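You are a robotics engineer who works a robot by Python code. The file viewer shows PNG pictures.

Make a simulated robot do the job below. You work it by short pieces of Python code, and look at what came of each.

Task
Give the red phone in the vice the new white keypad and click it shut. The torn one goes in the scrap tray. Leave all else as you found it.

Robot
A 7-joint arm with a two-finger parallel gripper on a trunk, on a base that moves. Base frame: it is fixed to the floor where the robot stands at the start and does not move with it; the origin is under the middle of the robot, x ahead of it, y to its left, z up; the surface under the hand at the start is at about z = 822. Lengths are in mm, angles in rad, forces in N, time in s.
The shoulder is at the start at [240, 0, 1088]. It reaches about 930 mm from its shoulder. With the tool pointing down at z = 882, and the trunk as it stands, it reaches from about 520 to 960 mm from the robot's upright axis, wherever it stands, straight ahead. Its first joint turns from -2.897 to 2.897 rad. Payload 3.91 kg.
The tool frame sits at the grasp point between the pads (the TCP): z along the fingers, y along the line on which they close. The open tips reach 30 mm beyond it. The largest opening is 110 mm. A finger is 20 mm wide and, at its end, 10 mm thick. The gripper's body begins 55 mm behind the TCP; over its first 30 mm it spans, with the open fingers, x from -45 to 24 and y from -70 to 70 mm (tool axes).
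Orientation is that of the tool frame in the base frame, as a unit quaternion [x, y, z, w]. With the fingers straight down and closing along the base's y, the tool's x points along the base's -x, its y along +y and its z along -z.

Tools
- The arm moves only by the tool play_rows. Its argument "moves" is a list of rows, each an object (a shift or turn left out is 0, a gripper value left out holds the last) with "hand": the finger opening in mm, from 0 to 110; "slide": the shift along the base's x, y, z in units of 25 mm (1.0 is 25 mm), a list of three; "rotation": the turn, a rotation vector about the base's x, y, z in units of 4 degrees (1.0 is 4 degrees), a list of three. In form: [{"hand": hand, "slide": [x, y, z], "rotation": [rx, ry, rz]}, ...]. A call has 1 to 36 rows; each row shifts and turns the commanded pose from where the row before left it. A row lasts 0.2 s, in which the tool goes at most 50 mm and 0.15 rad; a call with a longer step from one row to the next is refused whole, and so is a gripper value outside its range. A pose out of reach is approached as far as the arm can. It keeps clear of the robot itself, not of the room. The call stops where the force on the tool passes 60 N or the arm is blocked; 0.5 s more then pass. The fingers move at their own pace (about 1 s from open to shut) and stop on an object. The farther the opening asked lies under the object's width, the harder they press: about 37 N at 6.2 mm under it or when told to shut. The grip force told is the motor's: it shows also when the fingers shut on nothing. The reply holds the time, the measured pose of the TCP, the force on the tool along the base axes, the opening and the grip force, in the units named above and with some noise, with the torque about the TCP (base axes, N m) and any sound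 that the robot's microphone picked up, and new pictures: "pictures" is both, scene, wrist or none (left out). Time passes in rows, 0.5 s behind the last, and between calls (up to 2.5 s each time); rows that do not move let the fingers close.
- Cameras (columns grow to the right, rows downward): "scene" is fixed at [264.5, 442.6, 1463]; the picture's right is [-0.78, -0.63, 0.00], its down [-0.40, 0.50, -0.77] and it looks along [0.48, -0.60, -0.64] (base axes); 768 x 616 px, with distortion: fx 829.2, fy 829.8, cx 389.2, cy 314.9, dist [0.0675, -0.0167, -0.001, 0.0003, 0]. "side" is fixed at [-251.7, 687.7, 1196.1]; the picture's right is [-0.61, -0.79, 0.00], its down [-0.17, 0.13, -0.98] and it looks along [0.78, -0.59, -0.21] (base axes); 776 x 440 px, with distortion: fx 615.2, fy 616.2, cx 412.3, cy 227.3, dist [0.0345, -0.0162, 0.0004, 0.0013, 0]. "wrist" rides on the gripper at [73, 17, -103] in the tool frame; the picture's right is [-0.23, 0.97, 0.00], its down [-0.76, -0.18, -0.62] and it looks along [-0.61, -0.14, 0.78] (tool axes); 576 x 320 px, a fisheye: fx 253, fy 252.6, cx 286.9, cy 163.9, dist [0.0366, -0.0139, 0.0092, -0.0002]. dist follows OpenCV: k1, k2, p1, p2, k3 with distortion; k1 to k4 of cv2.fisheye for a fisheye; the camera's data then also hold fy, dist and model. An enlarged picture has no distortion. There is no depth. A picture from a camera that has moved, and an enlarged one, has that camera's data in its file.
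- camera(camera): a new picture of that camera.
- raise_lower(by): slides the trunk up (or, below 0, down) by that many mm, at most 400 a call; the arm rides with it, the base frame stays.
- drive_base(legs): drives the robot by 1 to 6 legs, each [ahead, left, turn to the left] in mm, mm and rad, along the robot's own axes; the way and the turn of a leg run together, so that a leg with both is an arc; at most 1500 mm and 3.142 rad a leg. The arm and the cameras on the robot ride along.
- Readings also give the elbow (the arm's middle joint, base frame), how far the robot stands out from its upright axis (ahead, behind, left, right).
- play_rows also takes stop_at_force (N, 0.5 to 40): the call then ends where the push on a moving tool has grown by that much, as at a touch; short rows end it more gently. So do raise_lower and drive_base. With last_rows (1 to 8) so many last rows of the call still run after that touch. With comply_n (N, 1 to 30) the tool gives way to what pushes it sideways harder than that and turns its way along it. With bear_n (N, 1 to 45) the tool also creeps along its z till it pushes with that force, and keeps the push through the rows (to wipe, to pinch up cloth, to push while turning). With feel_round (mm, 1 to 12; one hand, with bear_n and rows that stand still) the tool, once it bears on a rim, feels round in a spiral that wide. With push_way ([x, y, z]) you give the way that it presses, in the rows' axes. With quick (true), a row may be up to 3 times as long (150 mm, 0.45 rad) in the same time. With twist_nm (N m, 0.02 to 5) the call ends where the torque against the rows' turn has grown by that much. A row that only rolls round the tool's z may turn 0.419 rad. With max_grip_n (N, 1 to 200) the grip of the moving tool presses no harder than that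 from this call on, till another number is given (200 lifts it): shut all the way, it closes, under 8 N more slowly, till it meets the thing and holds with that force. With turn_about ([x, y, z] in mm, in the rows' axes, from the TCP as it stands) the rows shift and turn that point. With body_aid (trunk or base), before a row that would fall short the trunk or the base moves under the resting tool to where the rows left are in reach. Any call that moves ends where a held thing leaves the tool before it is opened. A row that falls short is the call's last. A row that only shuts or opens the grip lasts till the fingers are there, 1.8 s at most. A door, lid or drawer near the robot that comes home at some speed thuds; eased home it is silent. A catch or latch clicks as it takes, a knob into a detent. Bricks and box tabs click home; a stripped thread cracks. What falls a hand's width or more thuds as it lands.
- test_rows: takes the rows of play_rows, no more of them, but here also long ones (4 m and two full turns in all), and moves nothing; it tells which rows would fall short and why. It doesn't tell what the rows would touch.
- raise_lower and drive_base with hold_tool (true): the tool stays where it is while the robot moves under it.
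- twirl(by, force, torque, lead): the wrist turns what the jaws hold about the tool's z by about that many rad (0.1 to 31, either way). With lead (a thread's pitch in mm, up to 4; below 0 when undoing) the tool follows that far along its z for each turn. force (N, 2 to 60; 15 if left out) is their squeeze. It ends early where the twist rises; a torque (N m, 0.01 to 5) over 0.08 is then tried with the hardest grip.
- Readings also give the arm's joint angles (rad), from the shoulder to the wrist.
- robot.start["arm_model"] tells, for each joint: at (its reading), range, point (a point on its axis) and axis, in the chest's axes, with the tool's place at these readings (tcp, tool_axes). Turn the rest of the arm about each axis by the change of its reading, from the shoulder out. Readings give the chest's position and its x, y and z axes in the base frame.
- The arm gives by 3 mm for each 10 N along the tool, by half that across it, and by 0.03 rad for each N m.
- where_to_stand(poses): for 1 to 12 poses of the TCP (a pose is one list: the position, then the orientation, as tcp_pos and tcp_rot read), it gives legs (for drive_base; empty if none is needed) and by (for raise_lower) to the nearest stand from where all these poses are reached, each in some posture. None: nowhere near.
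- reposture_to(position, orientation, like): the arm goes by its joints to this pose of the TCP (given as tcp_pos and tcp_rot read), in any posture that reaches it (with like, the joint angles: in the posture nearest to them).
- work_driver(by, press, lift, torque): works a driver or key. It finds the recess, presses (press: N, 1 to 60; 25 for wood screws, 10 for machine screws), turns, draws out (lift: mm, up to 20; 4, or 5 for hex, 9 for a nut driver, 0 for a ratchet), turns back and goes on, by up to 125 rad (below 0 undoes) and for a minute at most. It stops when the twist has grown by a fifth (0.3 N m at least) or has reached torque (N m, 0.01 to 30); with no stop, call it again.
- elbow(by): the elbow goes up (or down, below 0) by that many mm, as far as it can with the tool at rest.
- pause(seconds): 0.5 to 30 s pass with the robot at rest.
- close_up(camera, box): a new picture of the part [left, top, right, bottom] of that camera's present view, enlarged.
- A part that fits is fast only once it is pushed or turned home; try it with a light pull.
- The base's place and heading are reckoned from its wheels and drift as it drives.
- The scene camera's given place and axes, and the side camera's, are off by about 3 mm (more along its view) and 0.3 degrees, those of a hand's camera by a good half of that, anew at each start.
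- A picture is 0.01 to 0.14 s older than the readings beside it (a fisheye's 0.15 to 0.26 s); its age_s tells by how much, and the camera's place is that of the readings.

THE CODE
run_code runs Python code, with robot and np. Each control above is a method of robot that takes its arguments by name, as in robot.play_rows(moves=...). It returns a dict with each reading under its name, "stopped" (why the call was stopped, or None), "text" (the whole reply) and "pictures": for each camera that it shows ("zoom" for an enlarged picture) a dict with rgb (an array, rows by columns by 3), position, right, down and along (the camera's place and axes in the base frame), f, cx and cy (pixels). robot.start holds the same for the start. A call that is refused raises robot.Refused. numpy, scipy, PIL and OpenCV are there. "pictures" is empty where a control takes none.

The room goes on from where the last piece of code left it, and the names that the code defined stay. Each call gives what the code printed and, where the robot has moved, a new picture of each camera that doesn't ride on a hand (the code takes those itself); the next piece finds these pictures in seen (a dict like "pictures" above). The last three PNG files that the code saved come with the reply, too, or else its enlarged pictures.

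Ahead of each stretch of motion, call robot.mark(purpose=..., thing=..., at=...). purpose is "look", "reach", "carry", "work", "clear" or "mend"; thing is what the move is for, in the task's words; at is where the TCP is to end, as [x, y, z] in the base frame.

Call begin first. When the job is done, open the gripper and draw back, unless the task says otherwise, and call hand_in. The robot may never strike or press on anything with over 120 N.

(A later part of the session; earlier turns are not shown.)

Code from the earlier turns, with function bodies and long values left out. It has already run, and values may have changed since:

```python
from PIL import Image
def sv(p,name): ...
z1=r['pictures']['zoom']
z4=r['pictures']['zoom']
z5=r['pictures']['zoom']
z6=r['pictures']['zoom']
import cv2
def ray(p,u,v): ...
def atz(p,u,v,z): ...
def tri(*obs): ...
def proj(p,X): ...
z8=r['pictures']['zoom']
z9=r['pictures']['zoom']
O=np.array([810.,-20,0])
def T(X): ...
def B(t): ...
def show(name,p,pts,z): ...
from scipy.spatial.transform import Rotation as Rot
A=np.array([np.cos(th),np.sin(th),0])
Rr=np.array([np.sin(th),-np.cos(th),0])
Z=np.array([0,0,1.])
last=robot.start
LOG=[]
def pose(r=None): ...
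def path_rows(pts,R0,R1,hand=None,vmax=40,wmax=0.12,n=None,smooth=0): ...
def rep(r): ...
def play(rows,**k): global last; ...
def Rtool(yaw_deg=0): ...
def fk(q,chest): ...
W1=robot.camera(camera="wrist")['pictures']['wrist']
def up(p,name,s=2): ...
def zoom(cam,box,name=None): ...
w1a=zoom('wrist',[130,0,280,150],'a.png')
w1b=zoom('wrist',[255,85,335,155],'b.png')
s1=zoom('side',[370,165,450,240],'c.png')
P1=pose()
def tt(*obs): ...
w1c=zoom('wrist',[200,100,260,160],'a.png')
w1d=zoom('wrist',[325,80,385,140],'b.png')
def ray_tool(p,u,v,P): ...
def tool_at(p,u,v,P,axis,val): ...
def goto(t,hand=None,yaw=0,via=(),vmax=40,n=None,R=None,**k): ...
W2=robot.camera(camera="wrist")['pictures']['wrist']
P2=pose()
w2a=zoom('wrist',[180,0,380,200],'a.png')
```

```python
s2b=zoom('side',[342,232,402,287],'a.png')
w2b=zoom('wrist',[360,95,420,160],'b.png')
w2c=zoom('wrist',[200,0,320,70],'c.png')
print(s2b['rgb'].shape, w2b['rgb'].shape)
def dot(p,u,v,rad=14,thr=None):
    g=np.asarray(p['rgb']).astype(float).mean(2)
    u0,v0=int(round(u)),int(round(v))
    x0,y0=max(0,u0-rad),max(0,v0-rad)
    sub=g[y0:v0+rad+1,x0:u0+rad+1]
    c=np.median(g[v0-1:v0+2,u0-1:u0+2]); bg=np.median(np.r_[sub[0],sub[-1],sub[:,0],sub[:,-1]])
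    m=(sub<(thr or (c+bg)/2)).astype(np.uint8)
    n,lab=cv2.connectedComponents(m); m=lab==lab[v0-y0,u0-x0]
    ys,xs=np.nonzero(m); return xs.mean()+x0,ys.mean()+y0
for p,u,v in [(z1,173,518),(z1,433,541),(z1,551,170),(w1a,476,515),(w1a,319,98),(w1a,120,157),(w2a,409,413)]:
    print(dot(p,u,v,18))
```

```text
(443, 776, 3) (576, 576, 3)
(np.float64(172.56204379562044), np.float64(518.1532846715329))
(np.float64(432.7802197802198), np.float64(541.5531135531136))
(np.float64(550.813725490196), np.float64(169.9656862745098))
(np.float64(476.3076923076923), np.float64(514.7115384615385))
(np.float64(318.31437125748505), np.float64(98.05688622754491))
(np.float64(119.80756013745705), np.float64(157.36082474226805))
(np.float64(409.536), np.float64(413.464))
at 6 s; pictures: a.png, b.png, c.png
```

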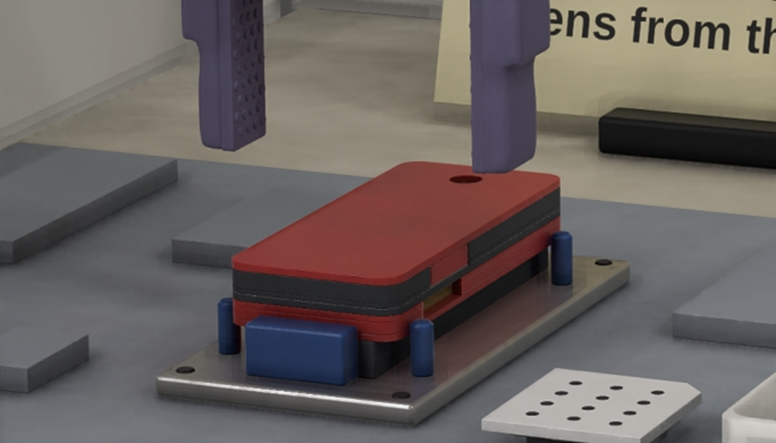

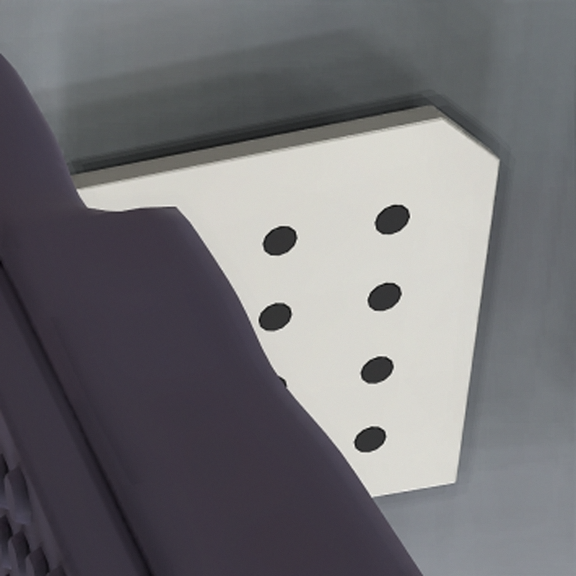

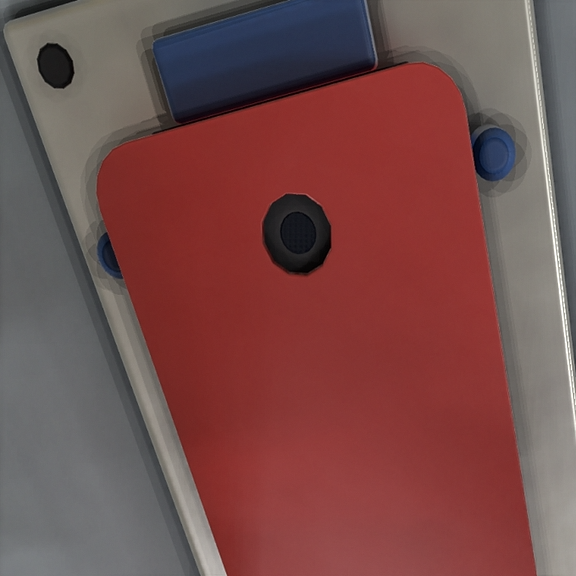

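```python
from scipy.optimize import least_squares
OBS=[]  # (name, cam, pic, poseid, u, v, sigma)
POSES={1:P1,2:P2}
def ob(name,cam,p,u,v,pid=None,d=0,s=1.0):
    if d: u,v=dot(p,u,v,d)
    OBS.append((name,cam,p,pid,u,v,s))
ob('sFL','scene',z1,173,518,d=18);ob('sFR','scene',z1,433,541,d=18);ob('sBR','scene',z1,551,170,d=18)
ob('sFL','side',z6,63,358,s=2);ob('sFR','side',z6,384,397,s=2);ob('sBR','side',z6,684,199,s=2)
ob('sFR','wrist',w1a,476,515,1,d=14);ob('sBR','wrist',w1a,319,98,1,d=18);ob('sBL','wrist',w1a,120,157,1,d=18)
ob('sFR','wrist',w1c,445,289,1,s=2)
ob('sFR','wrist',w2a,409,413,2,d=12);ob('sBL','wrist',w2c,56,66,2,d=32)
ob('hole','scene',z1,402,139.5,s=1.5);ob('hole','side',z6,480,75.5,s=2);ob('hole','wrist',w1a,226,244.5,1,s=1.5);ob('hole','wrist',w2c,297,234.5,2,s=2)
kz5=[(274,254),(361,261),(447,269),(261,305),(348,313),(435,321),(247,357),(335,365),(423,373),(233,410),(321,418),(410,426)]
kw1=[(206,267),(280,252),(354,236),(220,320),(292,306),(365,291),(233,372),(304,358),(376,343),(246,421),(316,408),(386,394)]
for i in range(12):
    ob('k%d'%i,'scene',z5,*kz5[i],d=20,s=1.5); ob('k%d'%i,'wrist',w1b,*kw1[i],1,d=18)
for i,(u,v) in {1:(280,240),2:(392,219),4:(275,316),5:(384,296),8:(377,370),11:(370,439)}.items(): ob('k%d'%i,'wrist',w2b,u,v,2,d=24)
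for i,(u,v) in {0:(576,383),2:(657,392),9:(532,413),11:(615,424)}.items(): ob('k%d'%i,'side',s2b,u,v,s=1.5)
ob('kFL','scene',z5,141,451,s=2);ob('kFR','scene',z5,481,483,s=2);ob('kBL','scene',z5,213,191,s=2);ob('kBR1','scene',z5,492,215,s=2);ob('kBR2','scene',z5,532,254,s=2)
ob('kFL','wrist',w1b,198,475,1,s=1.5);ob('kFR','wrist',w1b,458,426,1,s=1.5);ob('kBL','wrist',w1b,123,217,1,s=1.5);ob('kBR1','wrist',w1b,369,164,1,s=1.5);ob('kBR2','wrist',w1b,419,194,1,s=1.5)
ob('kFR','wrist',w2b,456,483,2,s=1.5);ob('kBR1','wrist',w2b,443,117,2,s=1.5);ob('kBR2','wrist',w2b,499,160,2,s=1.5)
ob('LRfl','scene',z8,204,239,s=1.5);ob('LRfl','side',z9,240,191,s=2);ob('LRfl','wrist',w2a,512,97,2,s=1.5);ob('LRfl','wrist',w1a,497,231,1,s=1.5)
ob('LRfr','scene',z8,315,247,s=1.5);ob('LRfr','side',z9,355,204,s=2)
ob('LRbr','scene',z8,358,55,s=1.5);ob('LRbr','side',z9,467,118,s=2)
ob('tabF','scene',z4,524,205,s=3);ob('tabF','side',z6,428,205,s=3);ob('tabF','wrist',w1c,266,163,1,s=4)
ob('tabB','scene',z4,568,68,s=3);ob('tabB','side',z6,483,173,s=3);ob('tabB','wrist',w1a,390,404,1,s=2)
# finger tip corners: (tool point, cam, pic, poseid,u,v,sigma)
FOBS=[([9.6,-33.9,30],'wrist',w1c,1,293,210,4),([-9.6,-33.9,30],'wrist',w1c,1,385,432,4),([9.6,33.9,30],'wrist',w1d,1,148,184,4),
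 ([-9.6,-33.9,30],'side',s2b,2,233,151,3),([9.6,-33.9,30],'side',s2b,2,266,142,3),([-9.6,33.9,30],'side',s2b,2,473,173,3),
 ([-9.6,-33.9,30],'side',s1,1,281,374,2),([9.6,-33.9,30],'side',s1,1,302,366,2),([-9.6,33.9,30],'side',s1,1,465,386,2)]
CAL={'scene':np.zeros(6),'side':np.zeros(6),'wrist':np.zeros(6)}
def corr(p,cam,P=None,c=None,dp=None):
    c=CAL[cam] if c is None else c
    q={k:v for k,v in p.items()}
    if cam=='wrist':
        dpos=P[1].apply(c[:3]); dR=Rot.from_rotvec(P[1].apply(np.radians(c[3:])))
    else: dpos=c[:3]; dR=Rot.from_rotvec(np.radians(c[3:]))
    pos=np.array(p['position'])+dpos
    if dp is not None and cam=='wrist':
        d2=Rot.from_rotvec(np.radians(dp[3:])); pos=P[0]+d2.apply(pos-P[0])+dp[:3]; dR=d2*dR
    q['position']=pos
    for k in('right','down','along'): q[k]=dR.apply(np.array(p[k],float))
    return q
def pj(p,X):
    X=X-p['position']; z=X@p['along']; return np.array([p['cx']+p['f']*(X@p['right'])/z,p['cy']+p['f']*(X@p['down'])/z])
def BA():
    global PTS,DP
    names=sorted({o[0] for o in OBS if sum(1 for q in OBS if q[0]==o[0])>1}); pids=sorted(POSES)
    X0=np.array([tri(*[(o[2],o[4],o[5]) for o in OBS if o[0]==n])[0] for n in names])
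    def unpack(x):
        return {'scene':x[:6],'side':x[6:12],'wrist':x[12:18]},{k:x[18+6*i:24+6*i] for i,k in enumerate(pids)},dict(zip(names,x[18+6*len(pids):].reshape(-1,3)))
    def res(x):
        C,D,X=unpack(x); out=[]; cache={}
        def cp(p,cam,pid):
            if id(p) not in cache: cache[id(p)]=corr(p,cam,POSES.get(pid),C[cam],D.get(pid))
            return cache[id(p)]
        for n,cam,p,pid,u,v,s in OBS:
            if n in X: out+=list((pj(cp(p,cam,pid),X[n])-[u,v])/s)
        for t,cam,p,pid,u,v,s in FOBS:
            P=POSES[pid]; W=P[0]+D[pid][:3]+(Rot.from_rotvec(np.radians(D[pid][3:]))*P[1]).apply(t)
            out+=list((pj(cp(p,cam,pid),W)-[u,v])/s)
        out+=list(C['scene']/[3,3,3,.3,.3,.3])+list(C['side']/[3,3,3,.3,.3,.3])+list(C['wrist']/[1.5,1.5,1.5,.17,.17,.17])
        for k in pids: out+=list(D[k]/[.3,.3,.3,.1,.1,.1])
        return np.array(out)
    s=least_squares(res,np.r_[np.zeros(18+6*len(pids)),X0.ravel()],loss='soft_l1')
    C,DP,PTS=unpack(s.x); CAL.update(C); print('cost',s.cost,len(s.fun),np.abs(s.fun).max()); print(C,DP)
    return s
s=BA()
for n in PTS: print(n,T(PTS[n]))
print(s.fun[-48:-30])
```

```text
cost 34.99166708892949 202 4.429983431815874
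{'scene': array([-1.92,  1.95, -0.81,  0.19, -0.15, -0.17]), 'side': array([-0.29,  0.29,  0.24,  0.39, -0.12,  0.14]), 'wrist': array([ 0.15,  0.23, -2.  , -0.35, -0.04, -0.03])} {1: array([ 1.02,  0.63, -0.52,  0.05, -0.05, -0.02]), 2: array([-0.6 , -1.16,  0.57, -0.08,  0.44,  0.03])}
LRbr [100.51 122.22 826.6 ]
LRfl [ 64.06  21.7  826.98]
LRfr [ 99.93  21.84 826.82]
hole [ -3.46  39.41 853.66]
k0 [ 70.01 -61.46 832.36]
k1 [ 81.06 -61.56 832.32]
k10 [ 80.86 -89.07 832.46]
k11 [ 91.92 -89.21 832.4 ]
k2 [ 92.15 -61.7  832.35]
k3 [ 69.92 -70.64 832.41]
k4 [ 80.99 -70.73 832.34]
k5 [ 92.08 -70.87 832.37]
k6 [ 69.85 -79.82 832.47]
k7 [ 80.93 -79.93 832.44]
k8 [ 92.   -80.04 832.4 ]
k9 [ 69.79 -88.97 832.51]
kBL [ 60.24 -51.04 832.19]
kBR1 [ 96.24 -51.33 832.17]
kBR2 [102.3  -57.56 832.  ]
kFL [ 59.97 -97.08 832.54]
kFR [101.92 -97.67 832.43]
sBL [-32.88  63.83 828.73]
sBR [ 26.96  63.63 826.59]
sFL [-34.49 -70.09 827.86]
sFR [ 25.93 -69.83 826.89]
tabB [ 20.1  -12.86 851.12]
tabF [ 20.09 -37.04 851.59]
[ 0.08  0.23  0.22 -0.52 -3.25  0.95  3.47  0.82  3.   -1.71  3.23 -0.6
 -0.03  0.05  0.06 -1.4  -0.1   1.28]
at 6 s; pictures: none, as the robot has not moved
```

```python
np.set_printoptions(precision=3,suppress=True)
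for i in range(4):
    r=robot.camera(camera="wrist"); p=r['pictures']['wrist']
    print([k for k in r.keys()], p['position'],p['right'],p['along'])
print(r['text'])
print(last['text'])
print(W2['position'],w2a['position'],w2b['position'],w2c['position'], W2['along'],w2a['along'])
```

```text
['stopped', 'text', 'taken', 'pictures'] [ 826.6  -70.9 1008.7] [-0.945 -0.327  0.004] [-0.207  0.589 -0.781]
['stopped', 'text', 'taken', 'pictures'] [ 826.6  -70.9 1008.7] [-0.945 -0.327  0.004] [-0.207  0.589 -0.781]
['stopped', 'text', 'taken', 'pictures'] [ 826.6  -70.9 1008.7] [-0.945 -0.327  0.004] [-0.207  0.589 -0.781]
['stopped', 'text', 'taken', 'pictures'] [ 826.6  -70.9 1008.7] [-0.945 -0.327  0.004] [-0.207  0.589 -0.781]
taken
t: 6.0
tcp_pos: [800.1, 0.8, 905.5]
tcp_rot: [0.876, -0.483, -0.003, 0.002]
force: [0.1, -0.4, 0.0]
ft_torque: [-0.01, 0.0, 0.02]
grip_width: 66.0
gripper_force: 0.0
joint angles: [-0.773, 1.731, 1.681, 1.557, 1.403, 1.468, 0.243]
elbow: [520.7, 223.2, 1145.1]
joints allow a turn about the tool's z of: [2.793, -3.316]
trunk travel left (down, up): [-603.0, 79.0]
robot x, y, heading: [-2.3, -1.6, 0.003]
stands out: [861.0, 340.0, 340.0, 340.0]
chest position: [140.1, -0.3, 1089.5]
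chest axes: [[1.0, 0.0, 0.0], [0.0, 1.0, -0.0001], [0.0, 0.0001, 1.0]]
[ 826.6  -70.9 1008.7] [ 826.6  -70.9 1008.7] [ 826.6  -70.9 1008.7] [ 826.6  -70.9 1008.7] [-0.207  0.589 -0.781] [-0.207  0.589 -0.781]
at 6 s; pictures: none, as the robot has not moved
```

```python
def camR(p): 
    M=np.stack([p['right'],p['down'],p['along']],1); return Rot.from_matrix(M)
for r,W in [(robot.start,robot.start['pictures']['wrist']),(LOG[0],W1),(LOG[1],W2)]:
    P=pose(r); print(P[1].inv().apply(W['position']-P[0]),np.degrees((P[1].inv()*camR(W)).as_rotvec()))
    _,t,Rm=fk(r['joint angles'],np.array(r['chest position'])); Rm=Rot.from_matrix(Rm)
    print('   fk',T(t),T(P[0]),Rm.inv().apply(W['position']-t),np.degrees((Rm.inv()*camR(W)).as_rotvec()))
print(LOG[0]['pictures']['wrist']['position'])
```

```text
[  73.7   17.2 -103.2] [-27.466 -34.483  98.793]
   fk [ 591.397   80.332 1012.027] [ 591.503   82.131 1011.5  ] [  72.801   15.564 -102.707] [-27.461 -34.447  98.78 ]
[  73.43    15.916 -103.899] [-27.519 -34.494  98.71 ]
   fk [ 84.538 -16.974 959.748] [ 84.727 -16.507 959.6  ] [  73.784   16.203 -103.818] [-27.431 -34.492  98.718]
[  74.434   16.519 -103.344] [-27.224 -34.657  98.718]
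   fk [ -2.259 -21.464 905.483] [ -2.627 -22.886 905.5  ] [  73.123   16.016 -103.303] [-27.301 -34.65   98.658]
[ 754.4 -121.9 1063.4]
at 6 s; pictures: none, as the robot has not moved
```

```python
MT=np.array([73.45,16.5,-103.4]); MR=Rot.from_rotvec(np.radians([-27.42,-34.53,98.73]))
def cpose(W):
    R=camR(W)*MR.inv(); return np.array(W['position'])-R.apply(MT),R
POSES={1:cpose(W1),2:cpose(W2)}
for k in POSES: print(T(POSES[k][0]),np.degrees((POSES[k][1]*Rtool().inv()).as_rotvec()))
s=BA()
i=0
for n,cam,p,pid,u,v,sg in OBS:
    if n in PTS:
        if np.abs(s.fun[i:i+2]).max()>1.0: print(n,cam,pid,s.fun[i:i+2]*sg)
        i+=2
print(s.fun[i:i+18])
for n in ['hole','sBL','sBR','sFL','sFR','tabB','tabF','k0']: print(n,T(PTS[n]))
```

```text
[ 84.318 -16.621 960.141] [ 0.104  0.027 -0.213]
[ -3.01  -21.777 905.413] [0.012 0.223 0.207]
cost 36.569869848258364 202 4.158281892367886
{'scene': array([-1.917,  2.139, -0.638,  0.195, -0.175, -0.162]), 'side': array([-0.236,  0.376,  0.358,  0.404, -0.147,  0.149]), 'wrist': array([-0.009, -0.008, -2.456, -0.295, -0.035, -0.027])} {1: array([ 0.988,  0.613, -0.607,  0.045, -0.045, -0.017]), 2: array([-0.603, -1.172,  0.64 , -0.08 ,  0.416,  0.038])}
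[ 0.028  0.249  0.202 -0.482 -3.254  1.032  4.101  0.827  3.633 -1.731
  3.763 -0.309 -0.001  0.007  0.082 -1.414 -0.039  1.061]
hole [ -3.87   39.263 854.072]
sBL [-33.396  63.707 829.   ]
sBR [ 26.541  63.49  826.999]
sFL [-34.883 -70.256 828.298]
sFR [ 25.53  -69.987 827.303]
tabB [ 19.705 -13.012 851.533]
tabF [ 19.697 -37.2   852.004]
k0 [ 69.608 -61.606 832.751]
at 6 s; pictures: none, as the robot has not moved
```

```python
import inspect
PS=np.array([1,1,1,.25,.25,.25])
def BA():
    global PTS,DP
    names=sorted({o[0] for o in OBS if sum(1 for q in OBS if q[0]==o[0])>1}); pids=sorted(POSES)
    X0=np.array([tri(*[(o[2],o[4],o[5]) for o in OBS if o[0]==n])[0] for n in names])
    def unpack(x):
        return {'scene':x[:6],'side':x[6:12],'wrist':x[12:18]},{k:x[18+6*i:24+6*i] for i,k in enumerate(pids)},dict(zip(names,x[18+6*len(pids):].reshape(-1,3)))
    def res(x):
        C,D,X=unpack(x); out=[]; cache={}
        def cp(p,cam,pid):
            if id(p) not in cache: cache[id(p)]=corr(p,cam,POSES.get(pid),C[cam],D.get(pid))
            return cache[id(p)]
        for n,cam,p,pid,u,v,s in OBS:
            if n in X: out+=list((pj(cp(p,cam,pid),X[n])-[u,v])/s)
        for t,cam,p,pid,u,v,s in FOBS:
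            P=POSES[pid]; W=P[0]+D[pid][:3]+(Rot.from_rotvec(np.radians(D[pid][3:]))*P[1]).apply(t)
            out+=list((pj(cp(p,cam,pid),W)-[u,v])/s)
        out+=list(C['scene']/[3,3,3,.3,.3,.3])+list(C['side']/[3,3,3,.3,.3,.3])+list(C['wrist']/[1.5,1.5,1.5,.17,.17,.17])
        for k in pids: out+=list(D[k]/PS)
        return np.array(out)
    s=least_squares(res,np.r_[np.zeros(18+6*len(pids)),X0.ravel()],loss='soft_l1')
    C,DP,PTS=unpack(s.x); CAL.update(C); print('cost',s.cost,len(s.fun),np.abs(s.fun).max()); print(C,DP)
    return s
s=BA()
n0=len(s.fun)-18-6*len(POSES)
print(s.fun[n0-2*len(FOBS):n0])
for n in ['hole','sBL','sBR','sFL','sFR','tabB','tabF','k0','k11','LRfl']: print(n,T(PTS[n]))
def truepose(k): return POSES[k][0]+DP[k][:3],Rot.from_rotvec(np.radians(DP[k][3:]))*POSES[k][1]
for k in POSES:
    p,R=truepose(k); e=np.degrees((R*Rtool().inv()).as_rotvec()); print(k,T(p),e@Rr,e@A,e[2])
```

```text
cost 23.27781534063797 202 4.375420686564496
{'scene': array([-0.213,  1.212, -1.484,  0.199, -0.128, -0.168]), 'side': array([ 0.728, -0.503,  0.005,  0.419, -0.166,  0.155]), 'wrist': array([-0.452,  0.015, -1.625, -0.182, -0.013, -0.022])} {1: array([ 0.897,  0.861, -0.718,  0.014,  0.046,  0.007]), 2: array([-1.046, -1.045,  1.07 , -0.214,  0.444,  0.073])}
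[-0.109  0.177  0.199 -0.247 -1.86   0.824  4.375  0.732  3.906 -1.875
  4.168 -0.586 -0.03   0.445  0.059 -0.981  0.058  1.308]
hole [ -3.707  38.671 854.378]
sBL [-33.372  63.098 828.659]
sBR [ 26.629  62.785 827.413]
sFL [-34.731 -70.45  828.617]
sFR [ 25.557 -70.069 827.536]
tabB [ 19.744 -13.32  851.783]
tabF [ 19.737 -37.404 852.22 ]
k0 [ 69.481 -61.676 832.975]
k11 [ 91.321 -89.293 832.971]
LRfl [ 63.569  21.108 827.704]
1 [ 83.101 -16.876 959.423] -0.13896233158640892 0.000961835765542643 -0.2060800617469439
2 [ -1.569 -21.445 906.482] -0.18245681264813102 -0.6725889471193448 0.27951870059438144
at 6 s; pictures: none, as the robot has not moved
```

```python
from PIL import ImageDraw
def overlay(p,polys,name,color=(0,255,0),s=1):
    im=Image.fromarray(np.asarray(p['rgb']).astype(np.uint8)); 
    if s!=1: im=im.resize((im.width*s,im.height*s),Image.LANCZOS)
    d=ImageDraw.Draw(im)
    for pl in polys:
        uv=[tuple((pj(p,np.array(X))+0.5)*s-0.5) for X in pl]; d.line(uv,fill=color,width=1)
    im.save(name)
def fingers(P,w):
    out=[]
    for sg in(-1,1):
        y=sg*(w/2+0.9)
        out.append([P[0]+P[1].apply(t) for t in [[9.6,y,-20],[9.6,y,30],[-9.6,y,30],[-9.6,y,-20]]])
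    return out
overlay(corr(s2b,'side'),fingers(truepose(2),66),'a.png')
overlay(corr(s1,'side'),fingers(truepose(1),66),'b.png')
print({k:v for k,v in s2b.items() if k!='rgb'});print({k:v for k,v in s1.items() if k!='rgb'})
```

```text
{'position': array([-251.7,  687.7, 1196.1]), 'right': array([-0.608, -0.794,  0.   ]), 'down': array([-0.165,  0.127, -0.978]), 'along': array([ 0.776, -0.595, -0.208]), 'f': 4963.9, 'cx': 713.0, 'cy': -38.3, 'age_s': 0.078}
{'position': array([-251.7,  687.7, 1196.1]), 'right': array([-0.608, -0.794,  0.   ]), 'down': array([-0.165,  0.127, -0.978]), 'along': array([ 0.776, -0.595, -0.208]), 'f': 3637.6, 'cx': 401.4, 'cy': 367.6, 'age_s': 0.093}
at 6 s; pictures: a.png, b.png
```

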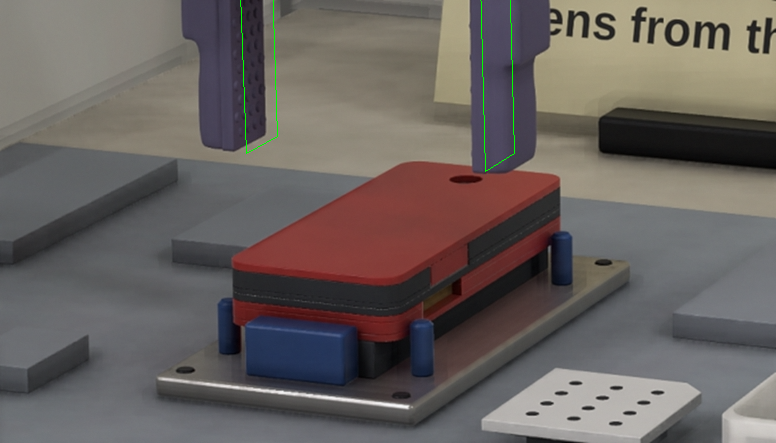

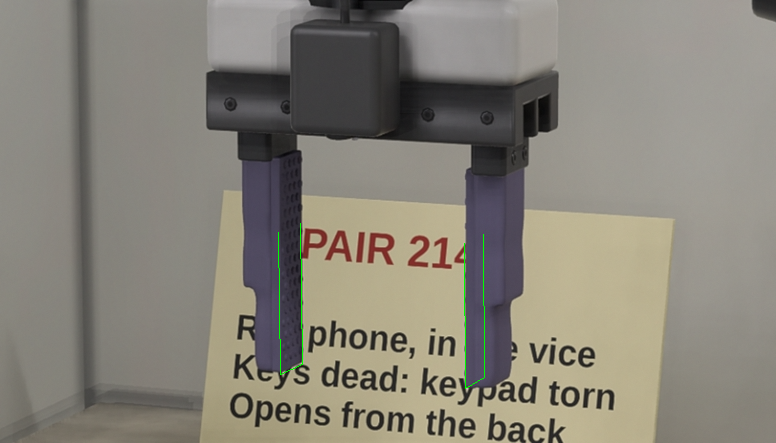

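```python
def redmask(p):
    a=np.asarray(p['rgb']).astype(float); return (a[...,0]-0.5*(a[...,1]+a[...,2]))
def ortho(p,z,r0,r1,a0,a1,s=6,name=None,grid=True):
    rr=np.arange(r0,r1,1/s); aa=np.arange(a1,a0,-1/s); RR,AA=np.meshgrid(rr,aa)
    X=O+RR[...,None]*Rr+AA[...,None]*A+z*Z-p['position']
    zc=X@p['along']; u=p['cx']+p['f']*(X@p['right'])/zc; v=p['cy']+p['f']*(X@p['down'])/zc
    im=cv2.remap(np.asarray(p['rgb']).astype(np.uint8),u.astype(np.float32),v.astype(np.float32),cv2.INTER_CUBIC)
    if name:
        I=Image.fromarray(im); d=ImageDraw.Draw(I)
        if grid:
            for g in range(int(np.ceil(r0/10))*10,int(r1)+1,10):
                x=(g-r0)*s; d.line([(x,0),(x,8)],fill=(255,255,0)); d.text((x+2,8),str(g),fill=(255,255,0))
            for g in range(int(np.ceil(a0/10))*10,int(a1)+1,10):
                y=(a1-g)*s; d.line([(0,y),(8,y)],fill=(255,255,0)); d.text((10,y-4),str(g),fill=(255,255,0))
        I.save(name)
    return im,rr,aa
def cover_edges(p,z):
    im,rr,aa=ortho(p,z,-45,45,-75,70,8)
    m=redmask({'rgb':im})>28
    for a in(40,20,0,-20,-45):
        i=np.argmin(abs(aa-a)); x=rr[m[i]]; print(a,x.min(),x.max(),(x.min()+x.max())/2)
    for r in(-15,10):
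        j=np.argmin(abs(rr-r)); y=aa[m[:,j]]; print('r',r,y.min(),y.max())
cover_edges(w2a,854.4)
print(); cover_edges(corr(w2a,'wrist',POSES[2],dp=DP[2]),854.4)
ortho(w2a,854.4,-50,50,-80,70,5,'a.png');
ortho(w1a,854.4,-50,50,-80,70,5,'b.png');
ortho(z1,854.4,-50,50,-80,70,5,'c.png');
```

```text
40 -29.375 17.625 -5.875
20 -29.625 17.5 -6.0625
0 -29.875 17.25 -6.3125
-20 -30.0 17.0 -6.5
-45 -30.125 16.75 -6.6875
r -15 -56.75 53.0
r 10 -57.0 52.75

40 -27.75 20.0 -3.875
20 -27.875 19.875 -4.0
0 -28.125 19.75 -4.1875
-20 -28.25 19.625 -4.3125
-45 -28.375 19.375 -4.5
r -15 -58.75 52.75
r 10 -59.125 53.0
at 6 s; pictures: a.png, b.png, c.png
```

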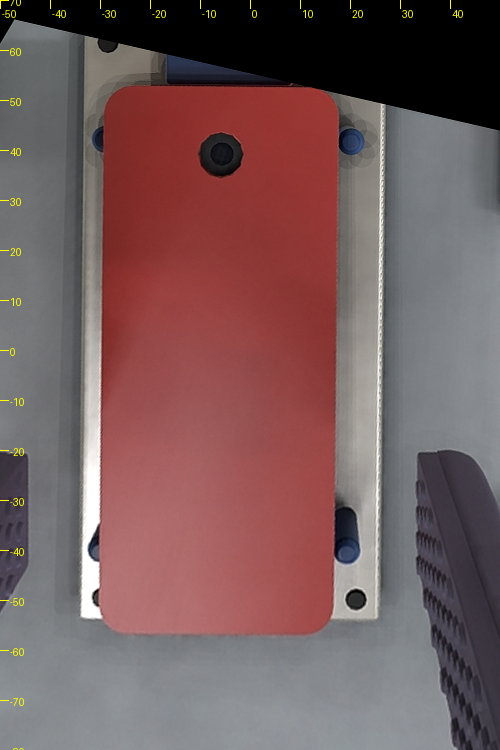

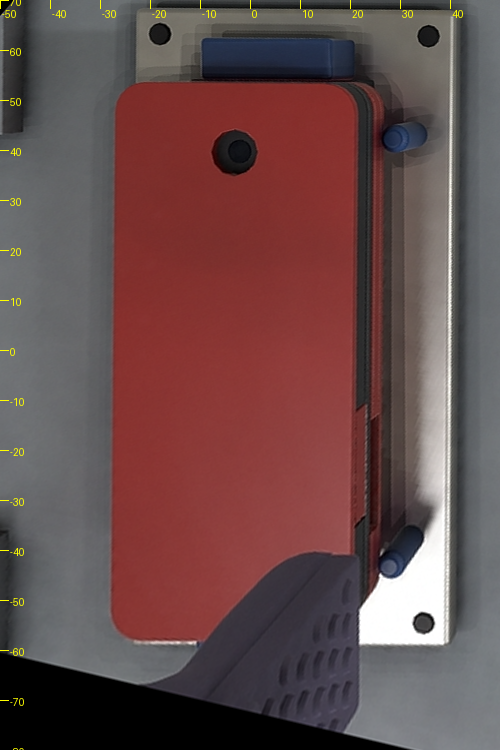

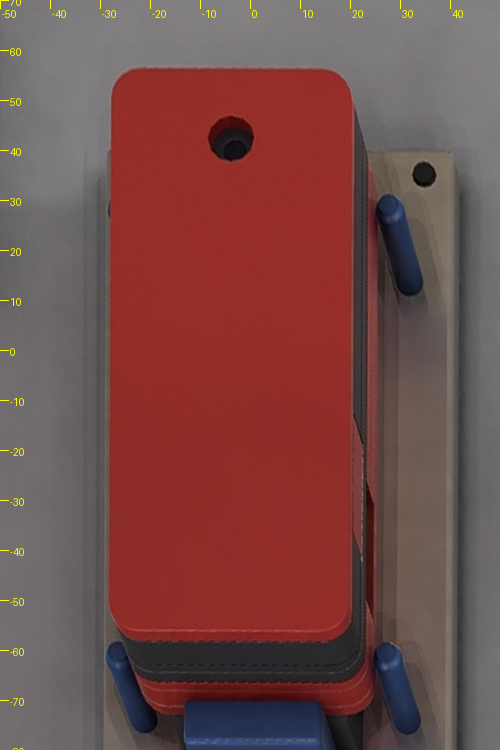

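```python
w2d=zoom('wrist',[180,0,380,200])
print(w2d['age_s'],w2d['position'],np.abs(w2d['rgb'].astype(float)-w2a['rgb']).mean())
cover_edges(w2d,854.4)
print(); cover_edges(w2c,854.4) if 0 else None
print(T(atz(w2c,297,234.5,854.4)),T(atz(w2a,237.5,100,854.4)))
```

```text
0.219 [ 826.6  -70.9 1008.7] 18.490870346257715
40 -29.375 17.625 -5.875
20 -29.625 17.375 -6.125
0 -29.875 17.125 -6.375
-20 -30.0 17.0 -6.5
-45 -30.125 16.75 -6.6875
r -15 -56.75 53.0
r 10 -56.875 52.75

[ -5.798  39.089 854.4  ] [ -5.754  39.144 854.4  ]
at 6 s; pictures: 043_zoom.png
```

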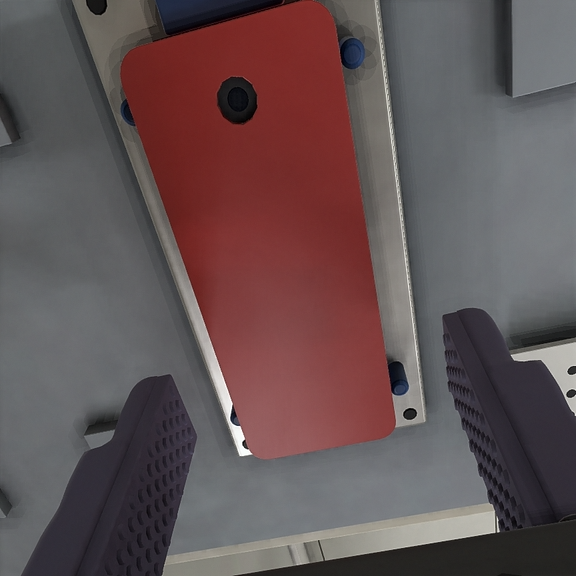

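```python
r=robot.pause(seconds=0.5); last=r; rep(r)
W3=robot.camera(camera="wrist")['pictures']['wrist']
w3a=zoom('wrist',[180,0,380,200],'a.png'); w3b=zoom('wrist',[360,95,420,160],'b.png'); w3c=zoom('wrist',[200,0,320,70],'c.png')
s3b=zoom('side',[342,232,402,287])
print(W3['position'],T(cpose(W3)[0]),np.degrees((cpose(W3)[1]*Rtool().inv()).as_rotvec()))
cover_edges(w3a,854.4)
print(np.abs(s3b['rgb'].astype(float)-s2b['rgb']).mean())
sv(s3b,'d.png')
```

```text
t 6.5 T [ -2.319 -22.96  905.6  ] rot(r,a,z) [-0.356 -0.066  0.358] F(r,a,z) [-0.286  0.297 -0.2  ] tq [-0.06, -0.04, 0.01] w 66.0 gf 0.0 stop None
[ 826.1  -71.2 1008.8] [ -2.63  -21.751 905.518] [0.056 0.112 0.214]
40 -25.375 22.5 -1.4375
20 -25.625 22.25 -1.6875
0 -25.875 22.0 -1.9375
-20 -26.0 21.875 -2.0625
-45 -26.25 21.625 -2.3125
r -15 -58.0 53.75
r 10 -58.25 53.25
1.060515619060917
at 6 s; pictures: scene, side, b.png, c.png, d.png
```

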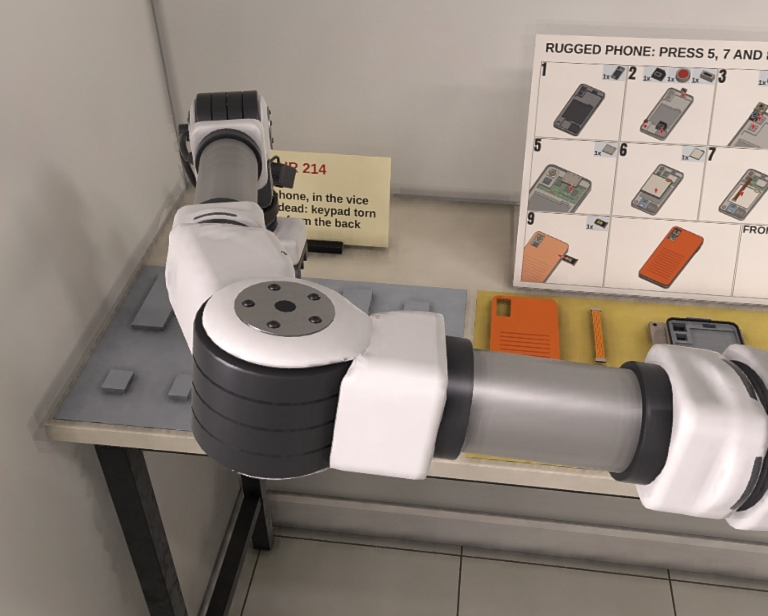

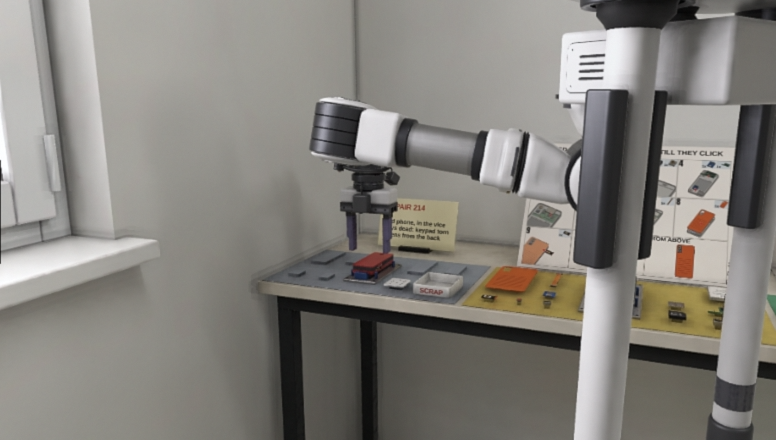

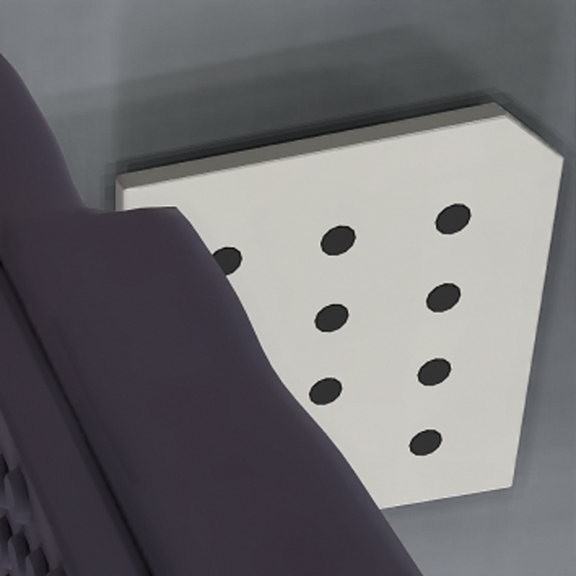

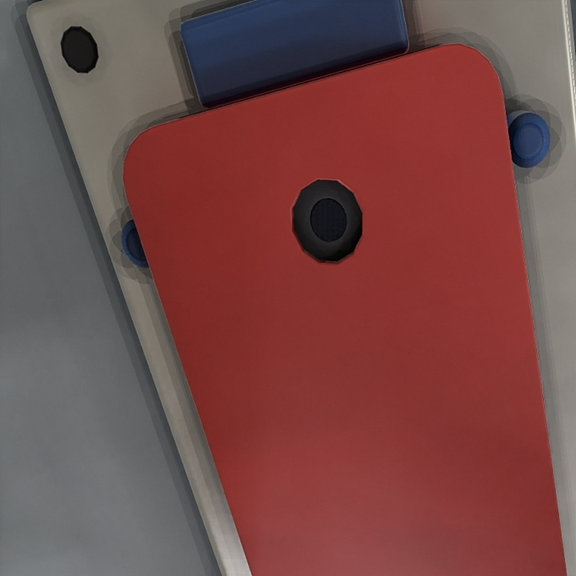

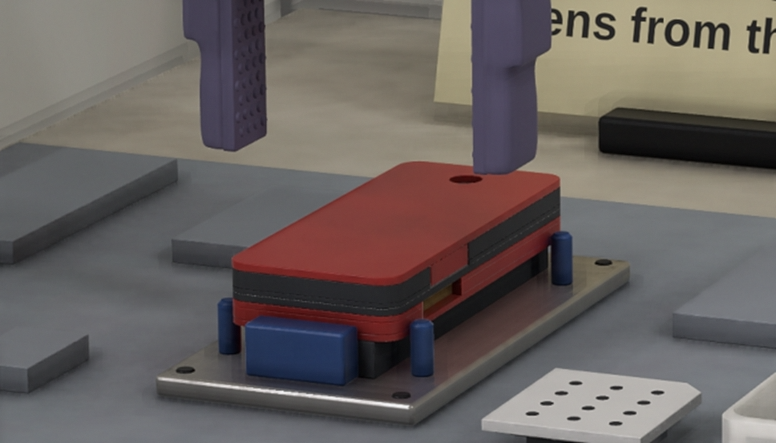

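```python
POSES[3]=cpose(W3); POSES[11]=POSES[1]
OBS=[o for o in OBS if o[3]!=2]; del POSES[2]
u=pj(w3a,atz(w2a,409.5,413.5,827.5)+4.3*Rr-1*A); print(u)
ob('sFR','wrist',w3a,u[0],u[1],3,d=14);ob('sBL','wrist',w3c,79,49,3,d=34);ob('hole','wrist',w3c,327.5,221,3,s=2)
for i,(u,v) in {1:(338,240),2:(453,219),4:(331,318),5:(443,297),7:(325,391),8:(434,371),11:(425,442)}.items(): ob('k%d'%i,'wrist',w3b,u,v,3,d=24)
ob('kFR','wrist',w3b,512,486,3,s=1.5);ob('kBR1','wrist',w3b,505,115,3,s=1.5);ob('kBR2','wrist',w3b,563,158,3,s=1.5);ob('kBL','wrist',w3b,124,188,3,s=1.5)
FOBS=FOBS[:3]+[([-9.6,-33.9,30],'side',s3b,3,235,151,2),([9.6,-33.9,30],'side',s3b,3,267,142,2),([-9.6,33.9,30],'side',s3b,3,474,174,2)]+[(t,c,p,11,u,v,s) for t,c,p,k,u,v,s in FOBS[6:]]
PSD={1:np.array([3,3,3,.4,.4,.4]),11:np.array([.7,.7,.7,.1,.1,.1])}
src=inspect.getsource(BA) if 0 else None
class _PS:
    pass
def BA():
    global PTS,DP
    names=sorted({o[0] for o in OBS if sum(1 for q in OBS if q[0]==o[0])>1}); pids=sorted(POSES)
    X0=np.array([tri(*[(o[2],o[4],o[5]) for o in OBS if o[0]==n])[0] for n in names])
    def unpack(x):
        return {'scene':x[:6],'side':x[6:12],'wrist':x[12:18]},{k:x[18+6*i:24+6*i] for i,k in enumerate(pids)},dict(zip(names,x[18+6*len(pids):].reshape(-1,3)))
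    def res(x):
        C,D,X=unpack(x); out=[]; cache={}
        def cp(p,cam,pid):
            if id(p) not in cache: cache[id(p)]=corr(p,cam,POSES.get(pid),C[cam],D.get(pid))
            return cache[id(p)]
        for n,cam,p,pid,u,v,s in OBS:
            if n in X: out+=list((pj(cp(p,cam,pid),X[n])-[u,v])/s)
        for t,cam,p,pid,u,v,s in FOBS:
            P=POSES[pid]; W=P[0]+D[pid][:3]+(Rot.from_rotvec(np.radians(D[pid][3:]))*P[1]).apply(t)
            out+=list((pj(cp(p,cam,pid),W)-[u,v])/s)
        out+=list(C['scene']/[3,3,3,.3,.3,.3])+list(C['side']/[3,3,3,.3,.3,.3])+list(C['wrist']/[1.5,1.5,1.5,.17,.17,.17])
        for k in pids: out+=list(D[k]/PSD.get(k,np.array([.3,.3,.3,.08,.08,.08])))
        return np.array(out)
    s=least_squares(res,np.r_[np.zeros(18+6*len(pids)),X0.ravel()],loss='soft_l1')
    C,DP,PTS=unpack(s.x); CAL.update(C); print('cost',s.cost,len(s.fun),np.abs(s.fun).max()); print(C,DP)
    return s
s=BA()
n0=len(s.fun)-18-6*len(POSES); print(s.fun[n0-2*len(FOBS):n0])
for n in ['hole','sBL','sBR','sFL','sFR','tabB','tabF','k0','k11','kFL','kFR','kBL','kBR1','LRfl','LRfr','LRbr']: print(n,T(PTS[n]))
cover_edges(corr(w3a,'wrist',POSES[3],dp=DP[3]),T(PTS['hole'])[2])
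def sideview(p,rplane,a0,a1,z0,z1_,s=12,name='a.png'):
    aa=np.arange(a0,a1,1/s); zz=np.arange(z1_,z0,-1/s); AA,ZZ=np.meshgrid(aa,zz)
    X=O+rplane*Rr+AA[...,None]*A+ZZ[...,None]*Z-p['position']
    zc=X@p['along']; u=p['cx']+p['f']*(X@p['right'])/zc; v=p['cy']+p['f']*(X@p['down'])/zc
    I=Image.fromarray(cv2.remap(np.asarray(p['rgb']).astype(np.uint8),u.astype(np.float32),v.astype(np.float32),cv2.INTER_CUBIC)); d=ImageDraw.Draw(I)
    for g in range(int(np.ceil(a0/10))*10,int(a1)+1,10):
        x=(g-a0)*s; d.line([(x,0),(x,8)],fill=(255,255,0)); d.text((x+2,8),str(g),fill=(255,255,0))
    for g in range(int(np.ceil(z0/2))*2,int(z1_)+1,2):
        y=(z1_-g)*s; d.line([(0,y),(8,y)],fill=(255,255,0)); d.text((10,y-4),str(g),fill=(255,255,0))
    I.save(name)
rp=T(PTS['tabF'])[0]
sideview(corr(z6,'side'),rp,-65,15,826,860,14,'a.png')
sideview(corr(z4,'scene'),rp,-65,15,826,860,14,'b.png')
```

```text
[421.283 413.719]
cost 7.903074226505499 210 2.865604180365665
{'scene': array([-0.344,  1.301, -1.472,  0.116, -0.027, -0.218]), 'side': array([-0.048,  0.452,  0.06 ,  0.16 ,  0.012,  0.145]), 'wrist': array([-1.006, -0.024, -0.457, -0.029, -0.025, -0.03 ])} {1: array([-1.276, -0.746,  0.033, -0.044,  0.033, -0.074]), 3: array([ 0.033, -0.001,  0.057,  0.001,  0.006,  0.016]), 11: array([-0.094, -0.046, -0.253, -0.006,  0.016,  0.003])}
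[-0.232 -0.176  0.254 -0.167  0.211  0.313 -0.08   1.002 -0.203 -2.866
 -0.12   0.527 -0.08  -0.263 -0.    -1.632 -0.05   1.095]
hole [ -1.439  38.519 854.376]
sBL [-31.565  63.12  827.956]
sBR [ 28.878  62.571 827.587]
sFL [-32.813 -70.027 828.039]
sFR [ 27.665 -70.165 827.543]
tabB [ 21.838 -13.446 851.794]
tabF [ 21.831 -37.52  852.202]
k0 [ 71.561 -61.714 833.043]
k11 [ 93.348 -89.287 833.041]
kFL [ 61.515 -97.162 833.116]
kFR [103.277 -97.605 832.932]
kBL [ 61.83  -51.349 832.847]
kBR1 [ 97.586 -51.645 832.802]
LRfl [ 65.912  20.923 828.061]
LRfr [101.581  20.949 827.967]
LRbr [102.344 120.505 828.137]
40 -25.5 22.625 -1.4375
20 -25.75 22.375 -1.6875
0 -25.875 22.125 -1.875
-20 -26.125 22.0 -2.0625
-45 -26.25 21.75 -2.25
r -15 -59.375 52.625
r 10 -59.75 52.125
at 6 s; pictures: a.png, b.png
```

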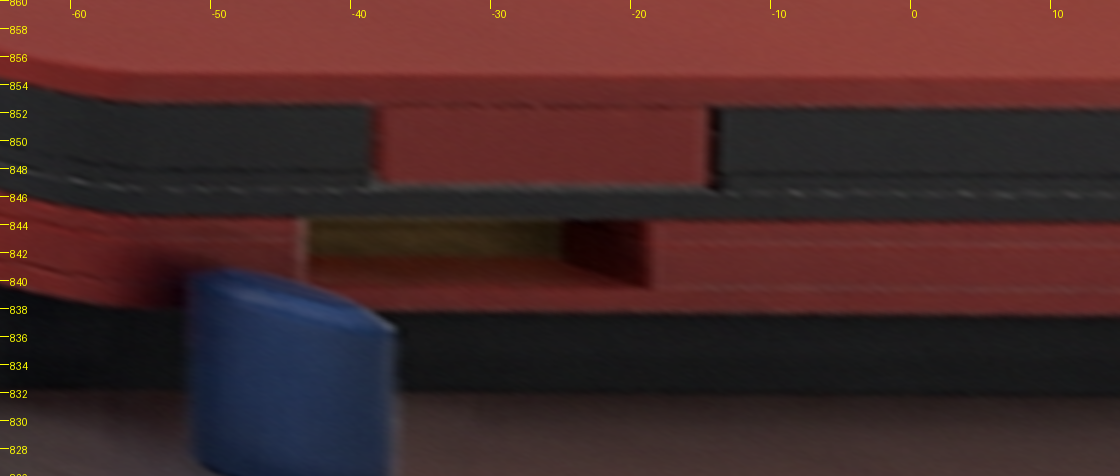

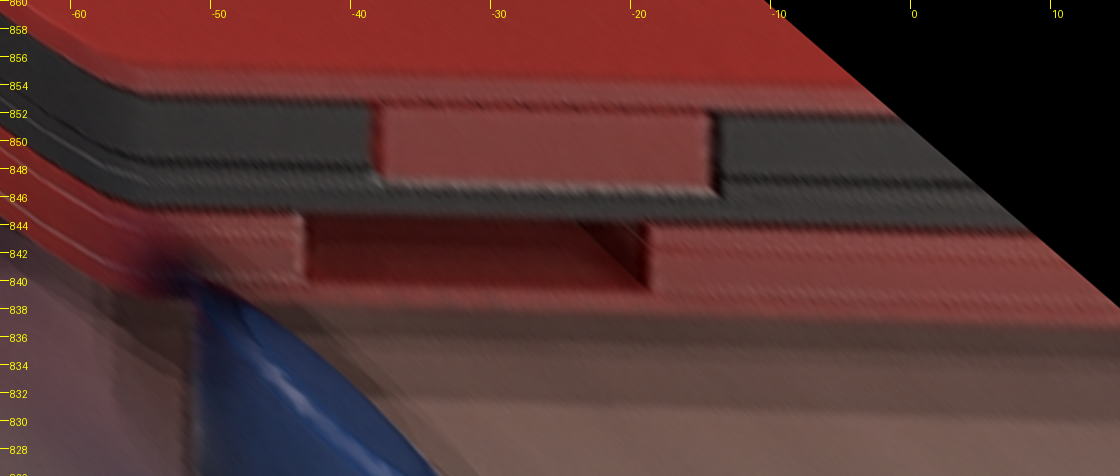

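```python
Oc=B([-1.9,-3.5,0]); th=np.radians(-58.5)
A=np.array([np.cos(th),np.sin(th),0]); Rr=np.array([np.sin(th),-np.cos(th),0]); O=Oc
for n in ['hole','tabB','tabF','kFL','kFR','kBL','kBR1','LRfl','LRfr','LRbr']: print(n,T(PTS[n]))
CMD=[cpose(W3)[0],cpose(W3)[1]]
def here():
    W=robot.camera(camera="wrist")['pictures']['wrist']; P=cpose(W); e=np.degrees((P[1]*Rtool().inv()).as_rotvec())
    print('  true T',T(P[0]),'rot',np.array([e@Rr,e@A,e[2]]),' tip',T(P[0]+P[1].apply([0,0,30])),' cmd',T(CMD[0])); return W,P
def run(rows,**k):
    r=play(rows,**k)
    if r['stopped'] is None:
        for row in rows:
            CMD[0]=CMD[0]+25*np.array(row.get('slide',[0,0,0])); CMD[1]=Rot.from_rotvec(np.radians(4*np.array(row.get('rotation',[0,0,0.]))))*CMD[1]
    else: print('!! stopped; CMD unknown'); print(r['text'])
    return r
STILL=[{'slide':[0,0,0]}]
def rows_to(t,hand=None,yaw=0,via=(),vmax=40,n=None,R=None,frm=None):
    p,R0=frm or CMD
    return path_rows([p]+[B(v) for v in via]+[B(t)],R0,R or Rtool(yaw),hand=hand,vmax=vmax,n=n)
def wz(box,P,name=None): 
    return corr(zoom('wrist',box,name),'wrist',P)
def sz(box,name=None): return corr(zoom('side',box,name),'side')
r=run(rows_to([0,-22.2,878.6],hand=60,n=5)+STILL*2)
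W,P=here()
s4=sz([342,236,402,284],'a.png'); w4=wz([190,0,390,200],P,'b.png')
overlay(s4,fingers(P,60),'c.png')
```

```text
hole [  0.095  42.021 854.376]
tabB [ 23.824  -9.738 851.794]
tabF [ 24.027 -33.812 852.202]
kFL [ 64.23  -93.105 833.116]
kFR [105.994 -93.183 832.932]
kBL [ 64.145 -47.291 832.847]
kBR1 [ 99.902 -47.275 832.802]
LRfl [ 67.597  25.014 828.061]
LRfr [103.264  25.351 827.967]
LRbr [103.158 124.91  828.137]
t 7.9 T [  0.001 -23.838 880.3  ] rot(r,a,z) [ 0.412 -0.032  0.346] F(r,a,z) [-0.308  0.071  0.1  ] tq [-0.02, 0.03, 0.0] w 59.9 gf 0.0 stop None
  true T [ -0.168 -25.182 878.971] rot [ 0.318 -0.083  0.34 ]  tip [ -0.125 -25.016 848.971]  cmd [  0.  -22.2 878.6]
at 8 s; pictures: scene, side, a.png, b.png, c.png
```

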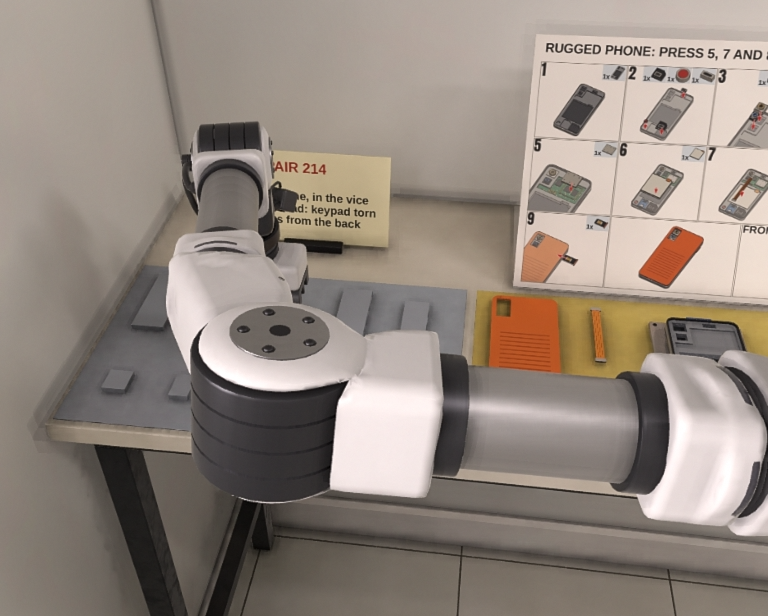

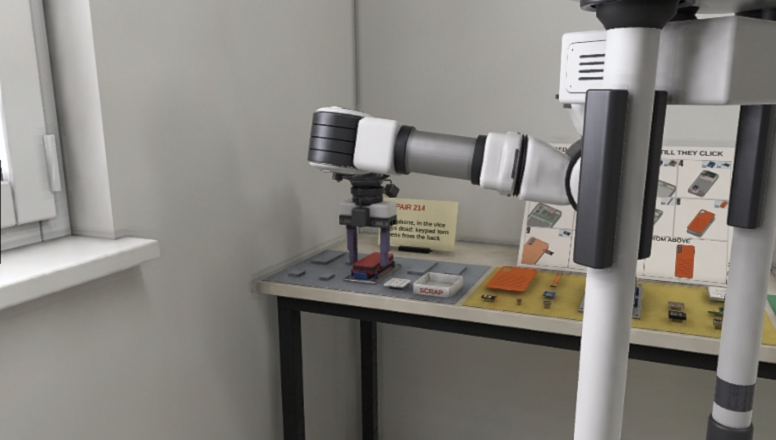

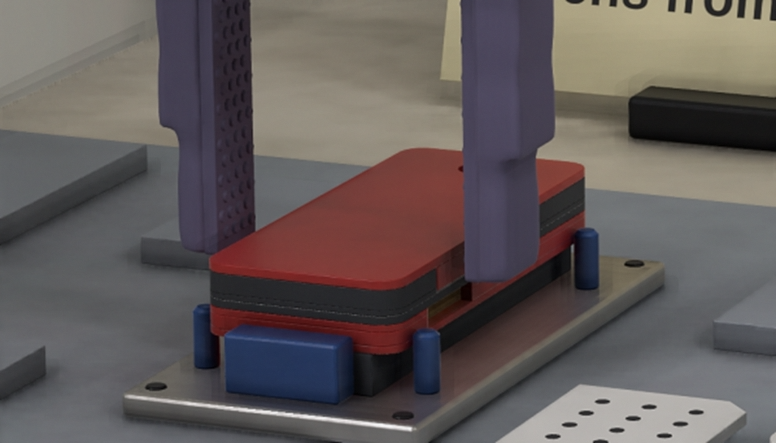

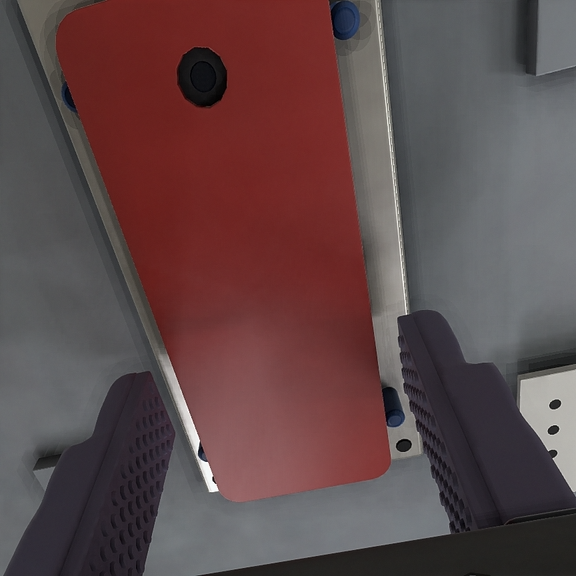

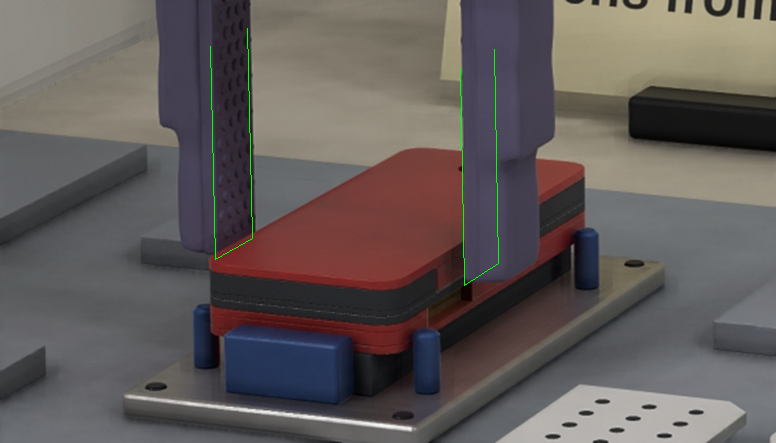

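```python
def cover_edges(p,z,alist=(40,20,0,-20,-45)):
    im,rr,aa=ortho(p,z,-45,45,-75,70,8)
    m=redmask({'rgb':im})>22
    for a in alist:
        i=np.argmin(abs(aa-a)); x=rr[m[i]]
        if len(x): print(a,x.min(),x.max(),(x.min()+x.max())/2,x.max()-x.min())
    for r in(-15,10):
        j=np.argmin(abs(rr-r)); y=aa[m[:,j]]; print('r',r,y.min(),y.max())
cover_edges(w4,854.4)
print(T(atz(w4,202.5,77,854.4)), T(atz(w4,*dot(w4,403,445,12),827.6)),T(PTS['sFR']))
_,t,Rm=fk(last['joint angles'],np.array(last['chest position'])); print(T(t), last['chest position'],last['robot x, y, heading'])
for r_ in LOG: 
    _,t,Rm=fk(r_['joint angles'],np.array(r_['chest position'])); print(T(t),T(r_['tcp_pos']),r_['chest position'])
```

```text
40 -23.625 24.375 0.375 48.0
20 -23.625 24.375 0.375 48.0
0 -23.625 24.375 0.375 48.0
-20 -23.5 24.25 0.375 47.75
-45 -23.375 24.5 0.5625 47.875
r -15 -57.75 54.25
r 10 -57.75 49.25
[  0.526  40.295 854.4  ] [ 30.638 -67.941 827.6  ] [ 30.145 -66.405 827.543]
[ -0.091 -23.713 879.099] [140.1, -0.3, 1089.5] [-2.3, -1.6, 0.003]
[ 86.552 -12.719 959.748] [ 86.737 -12.25  959.6  ] [140.1, -0.3, 1089.5]
[ -0.202 -17.966 905.483] [ -0.557 -19.391 905.5  ] [140.1, -0.3, 1089.5]
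[ -0.091 -23.713 879.099] [  0.001 -23.838 880.3  ] [140.1, -0.3, 1089.5]
at 8 s; pictures: none, as the robot has not moved
```

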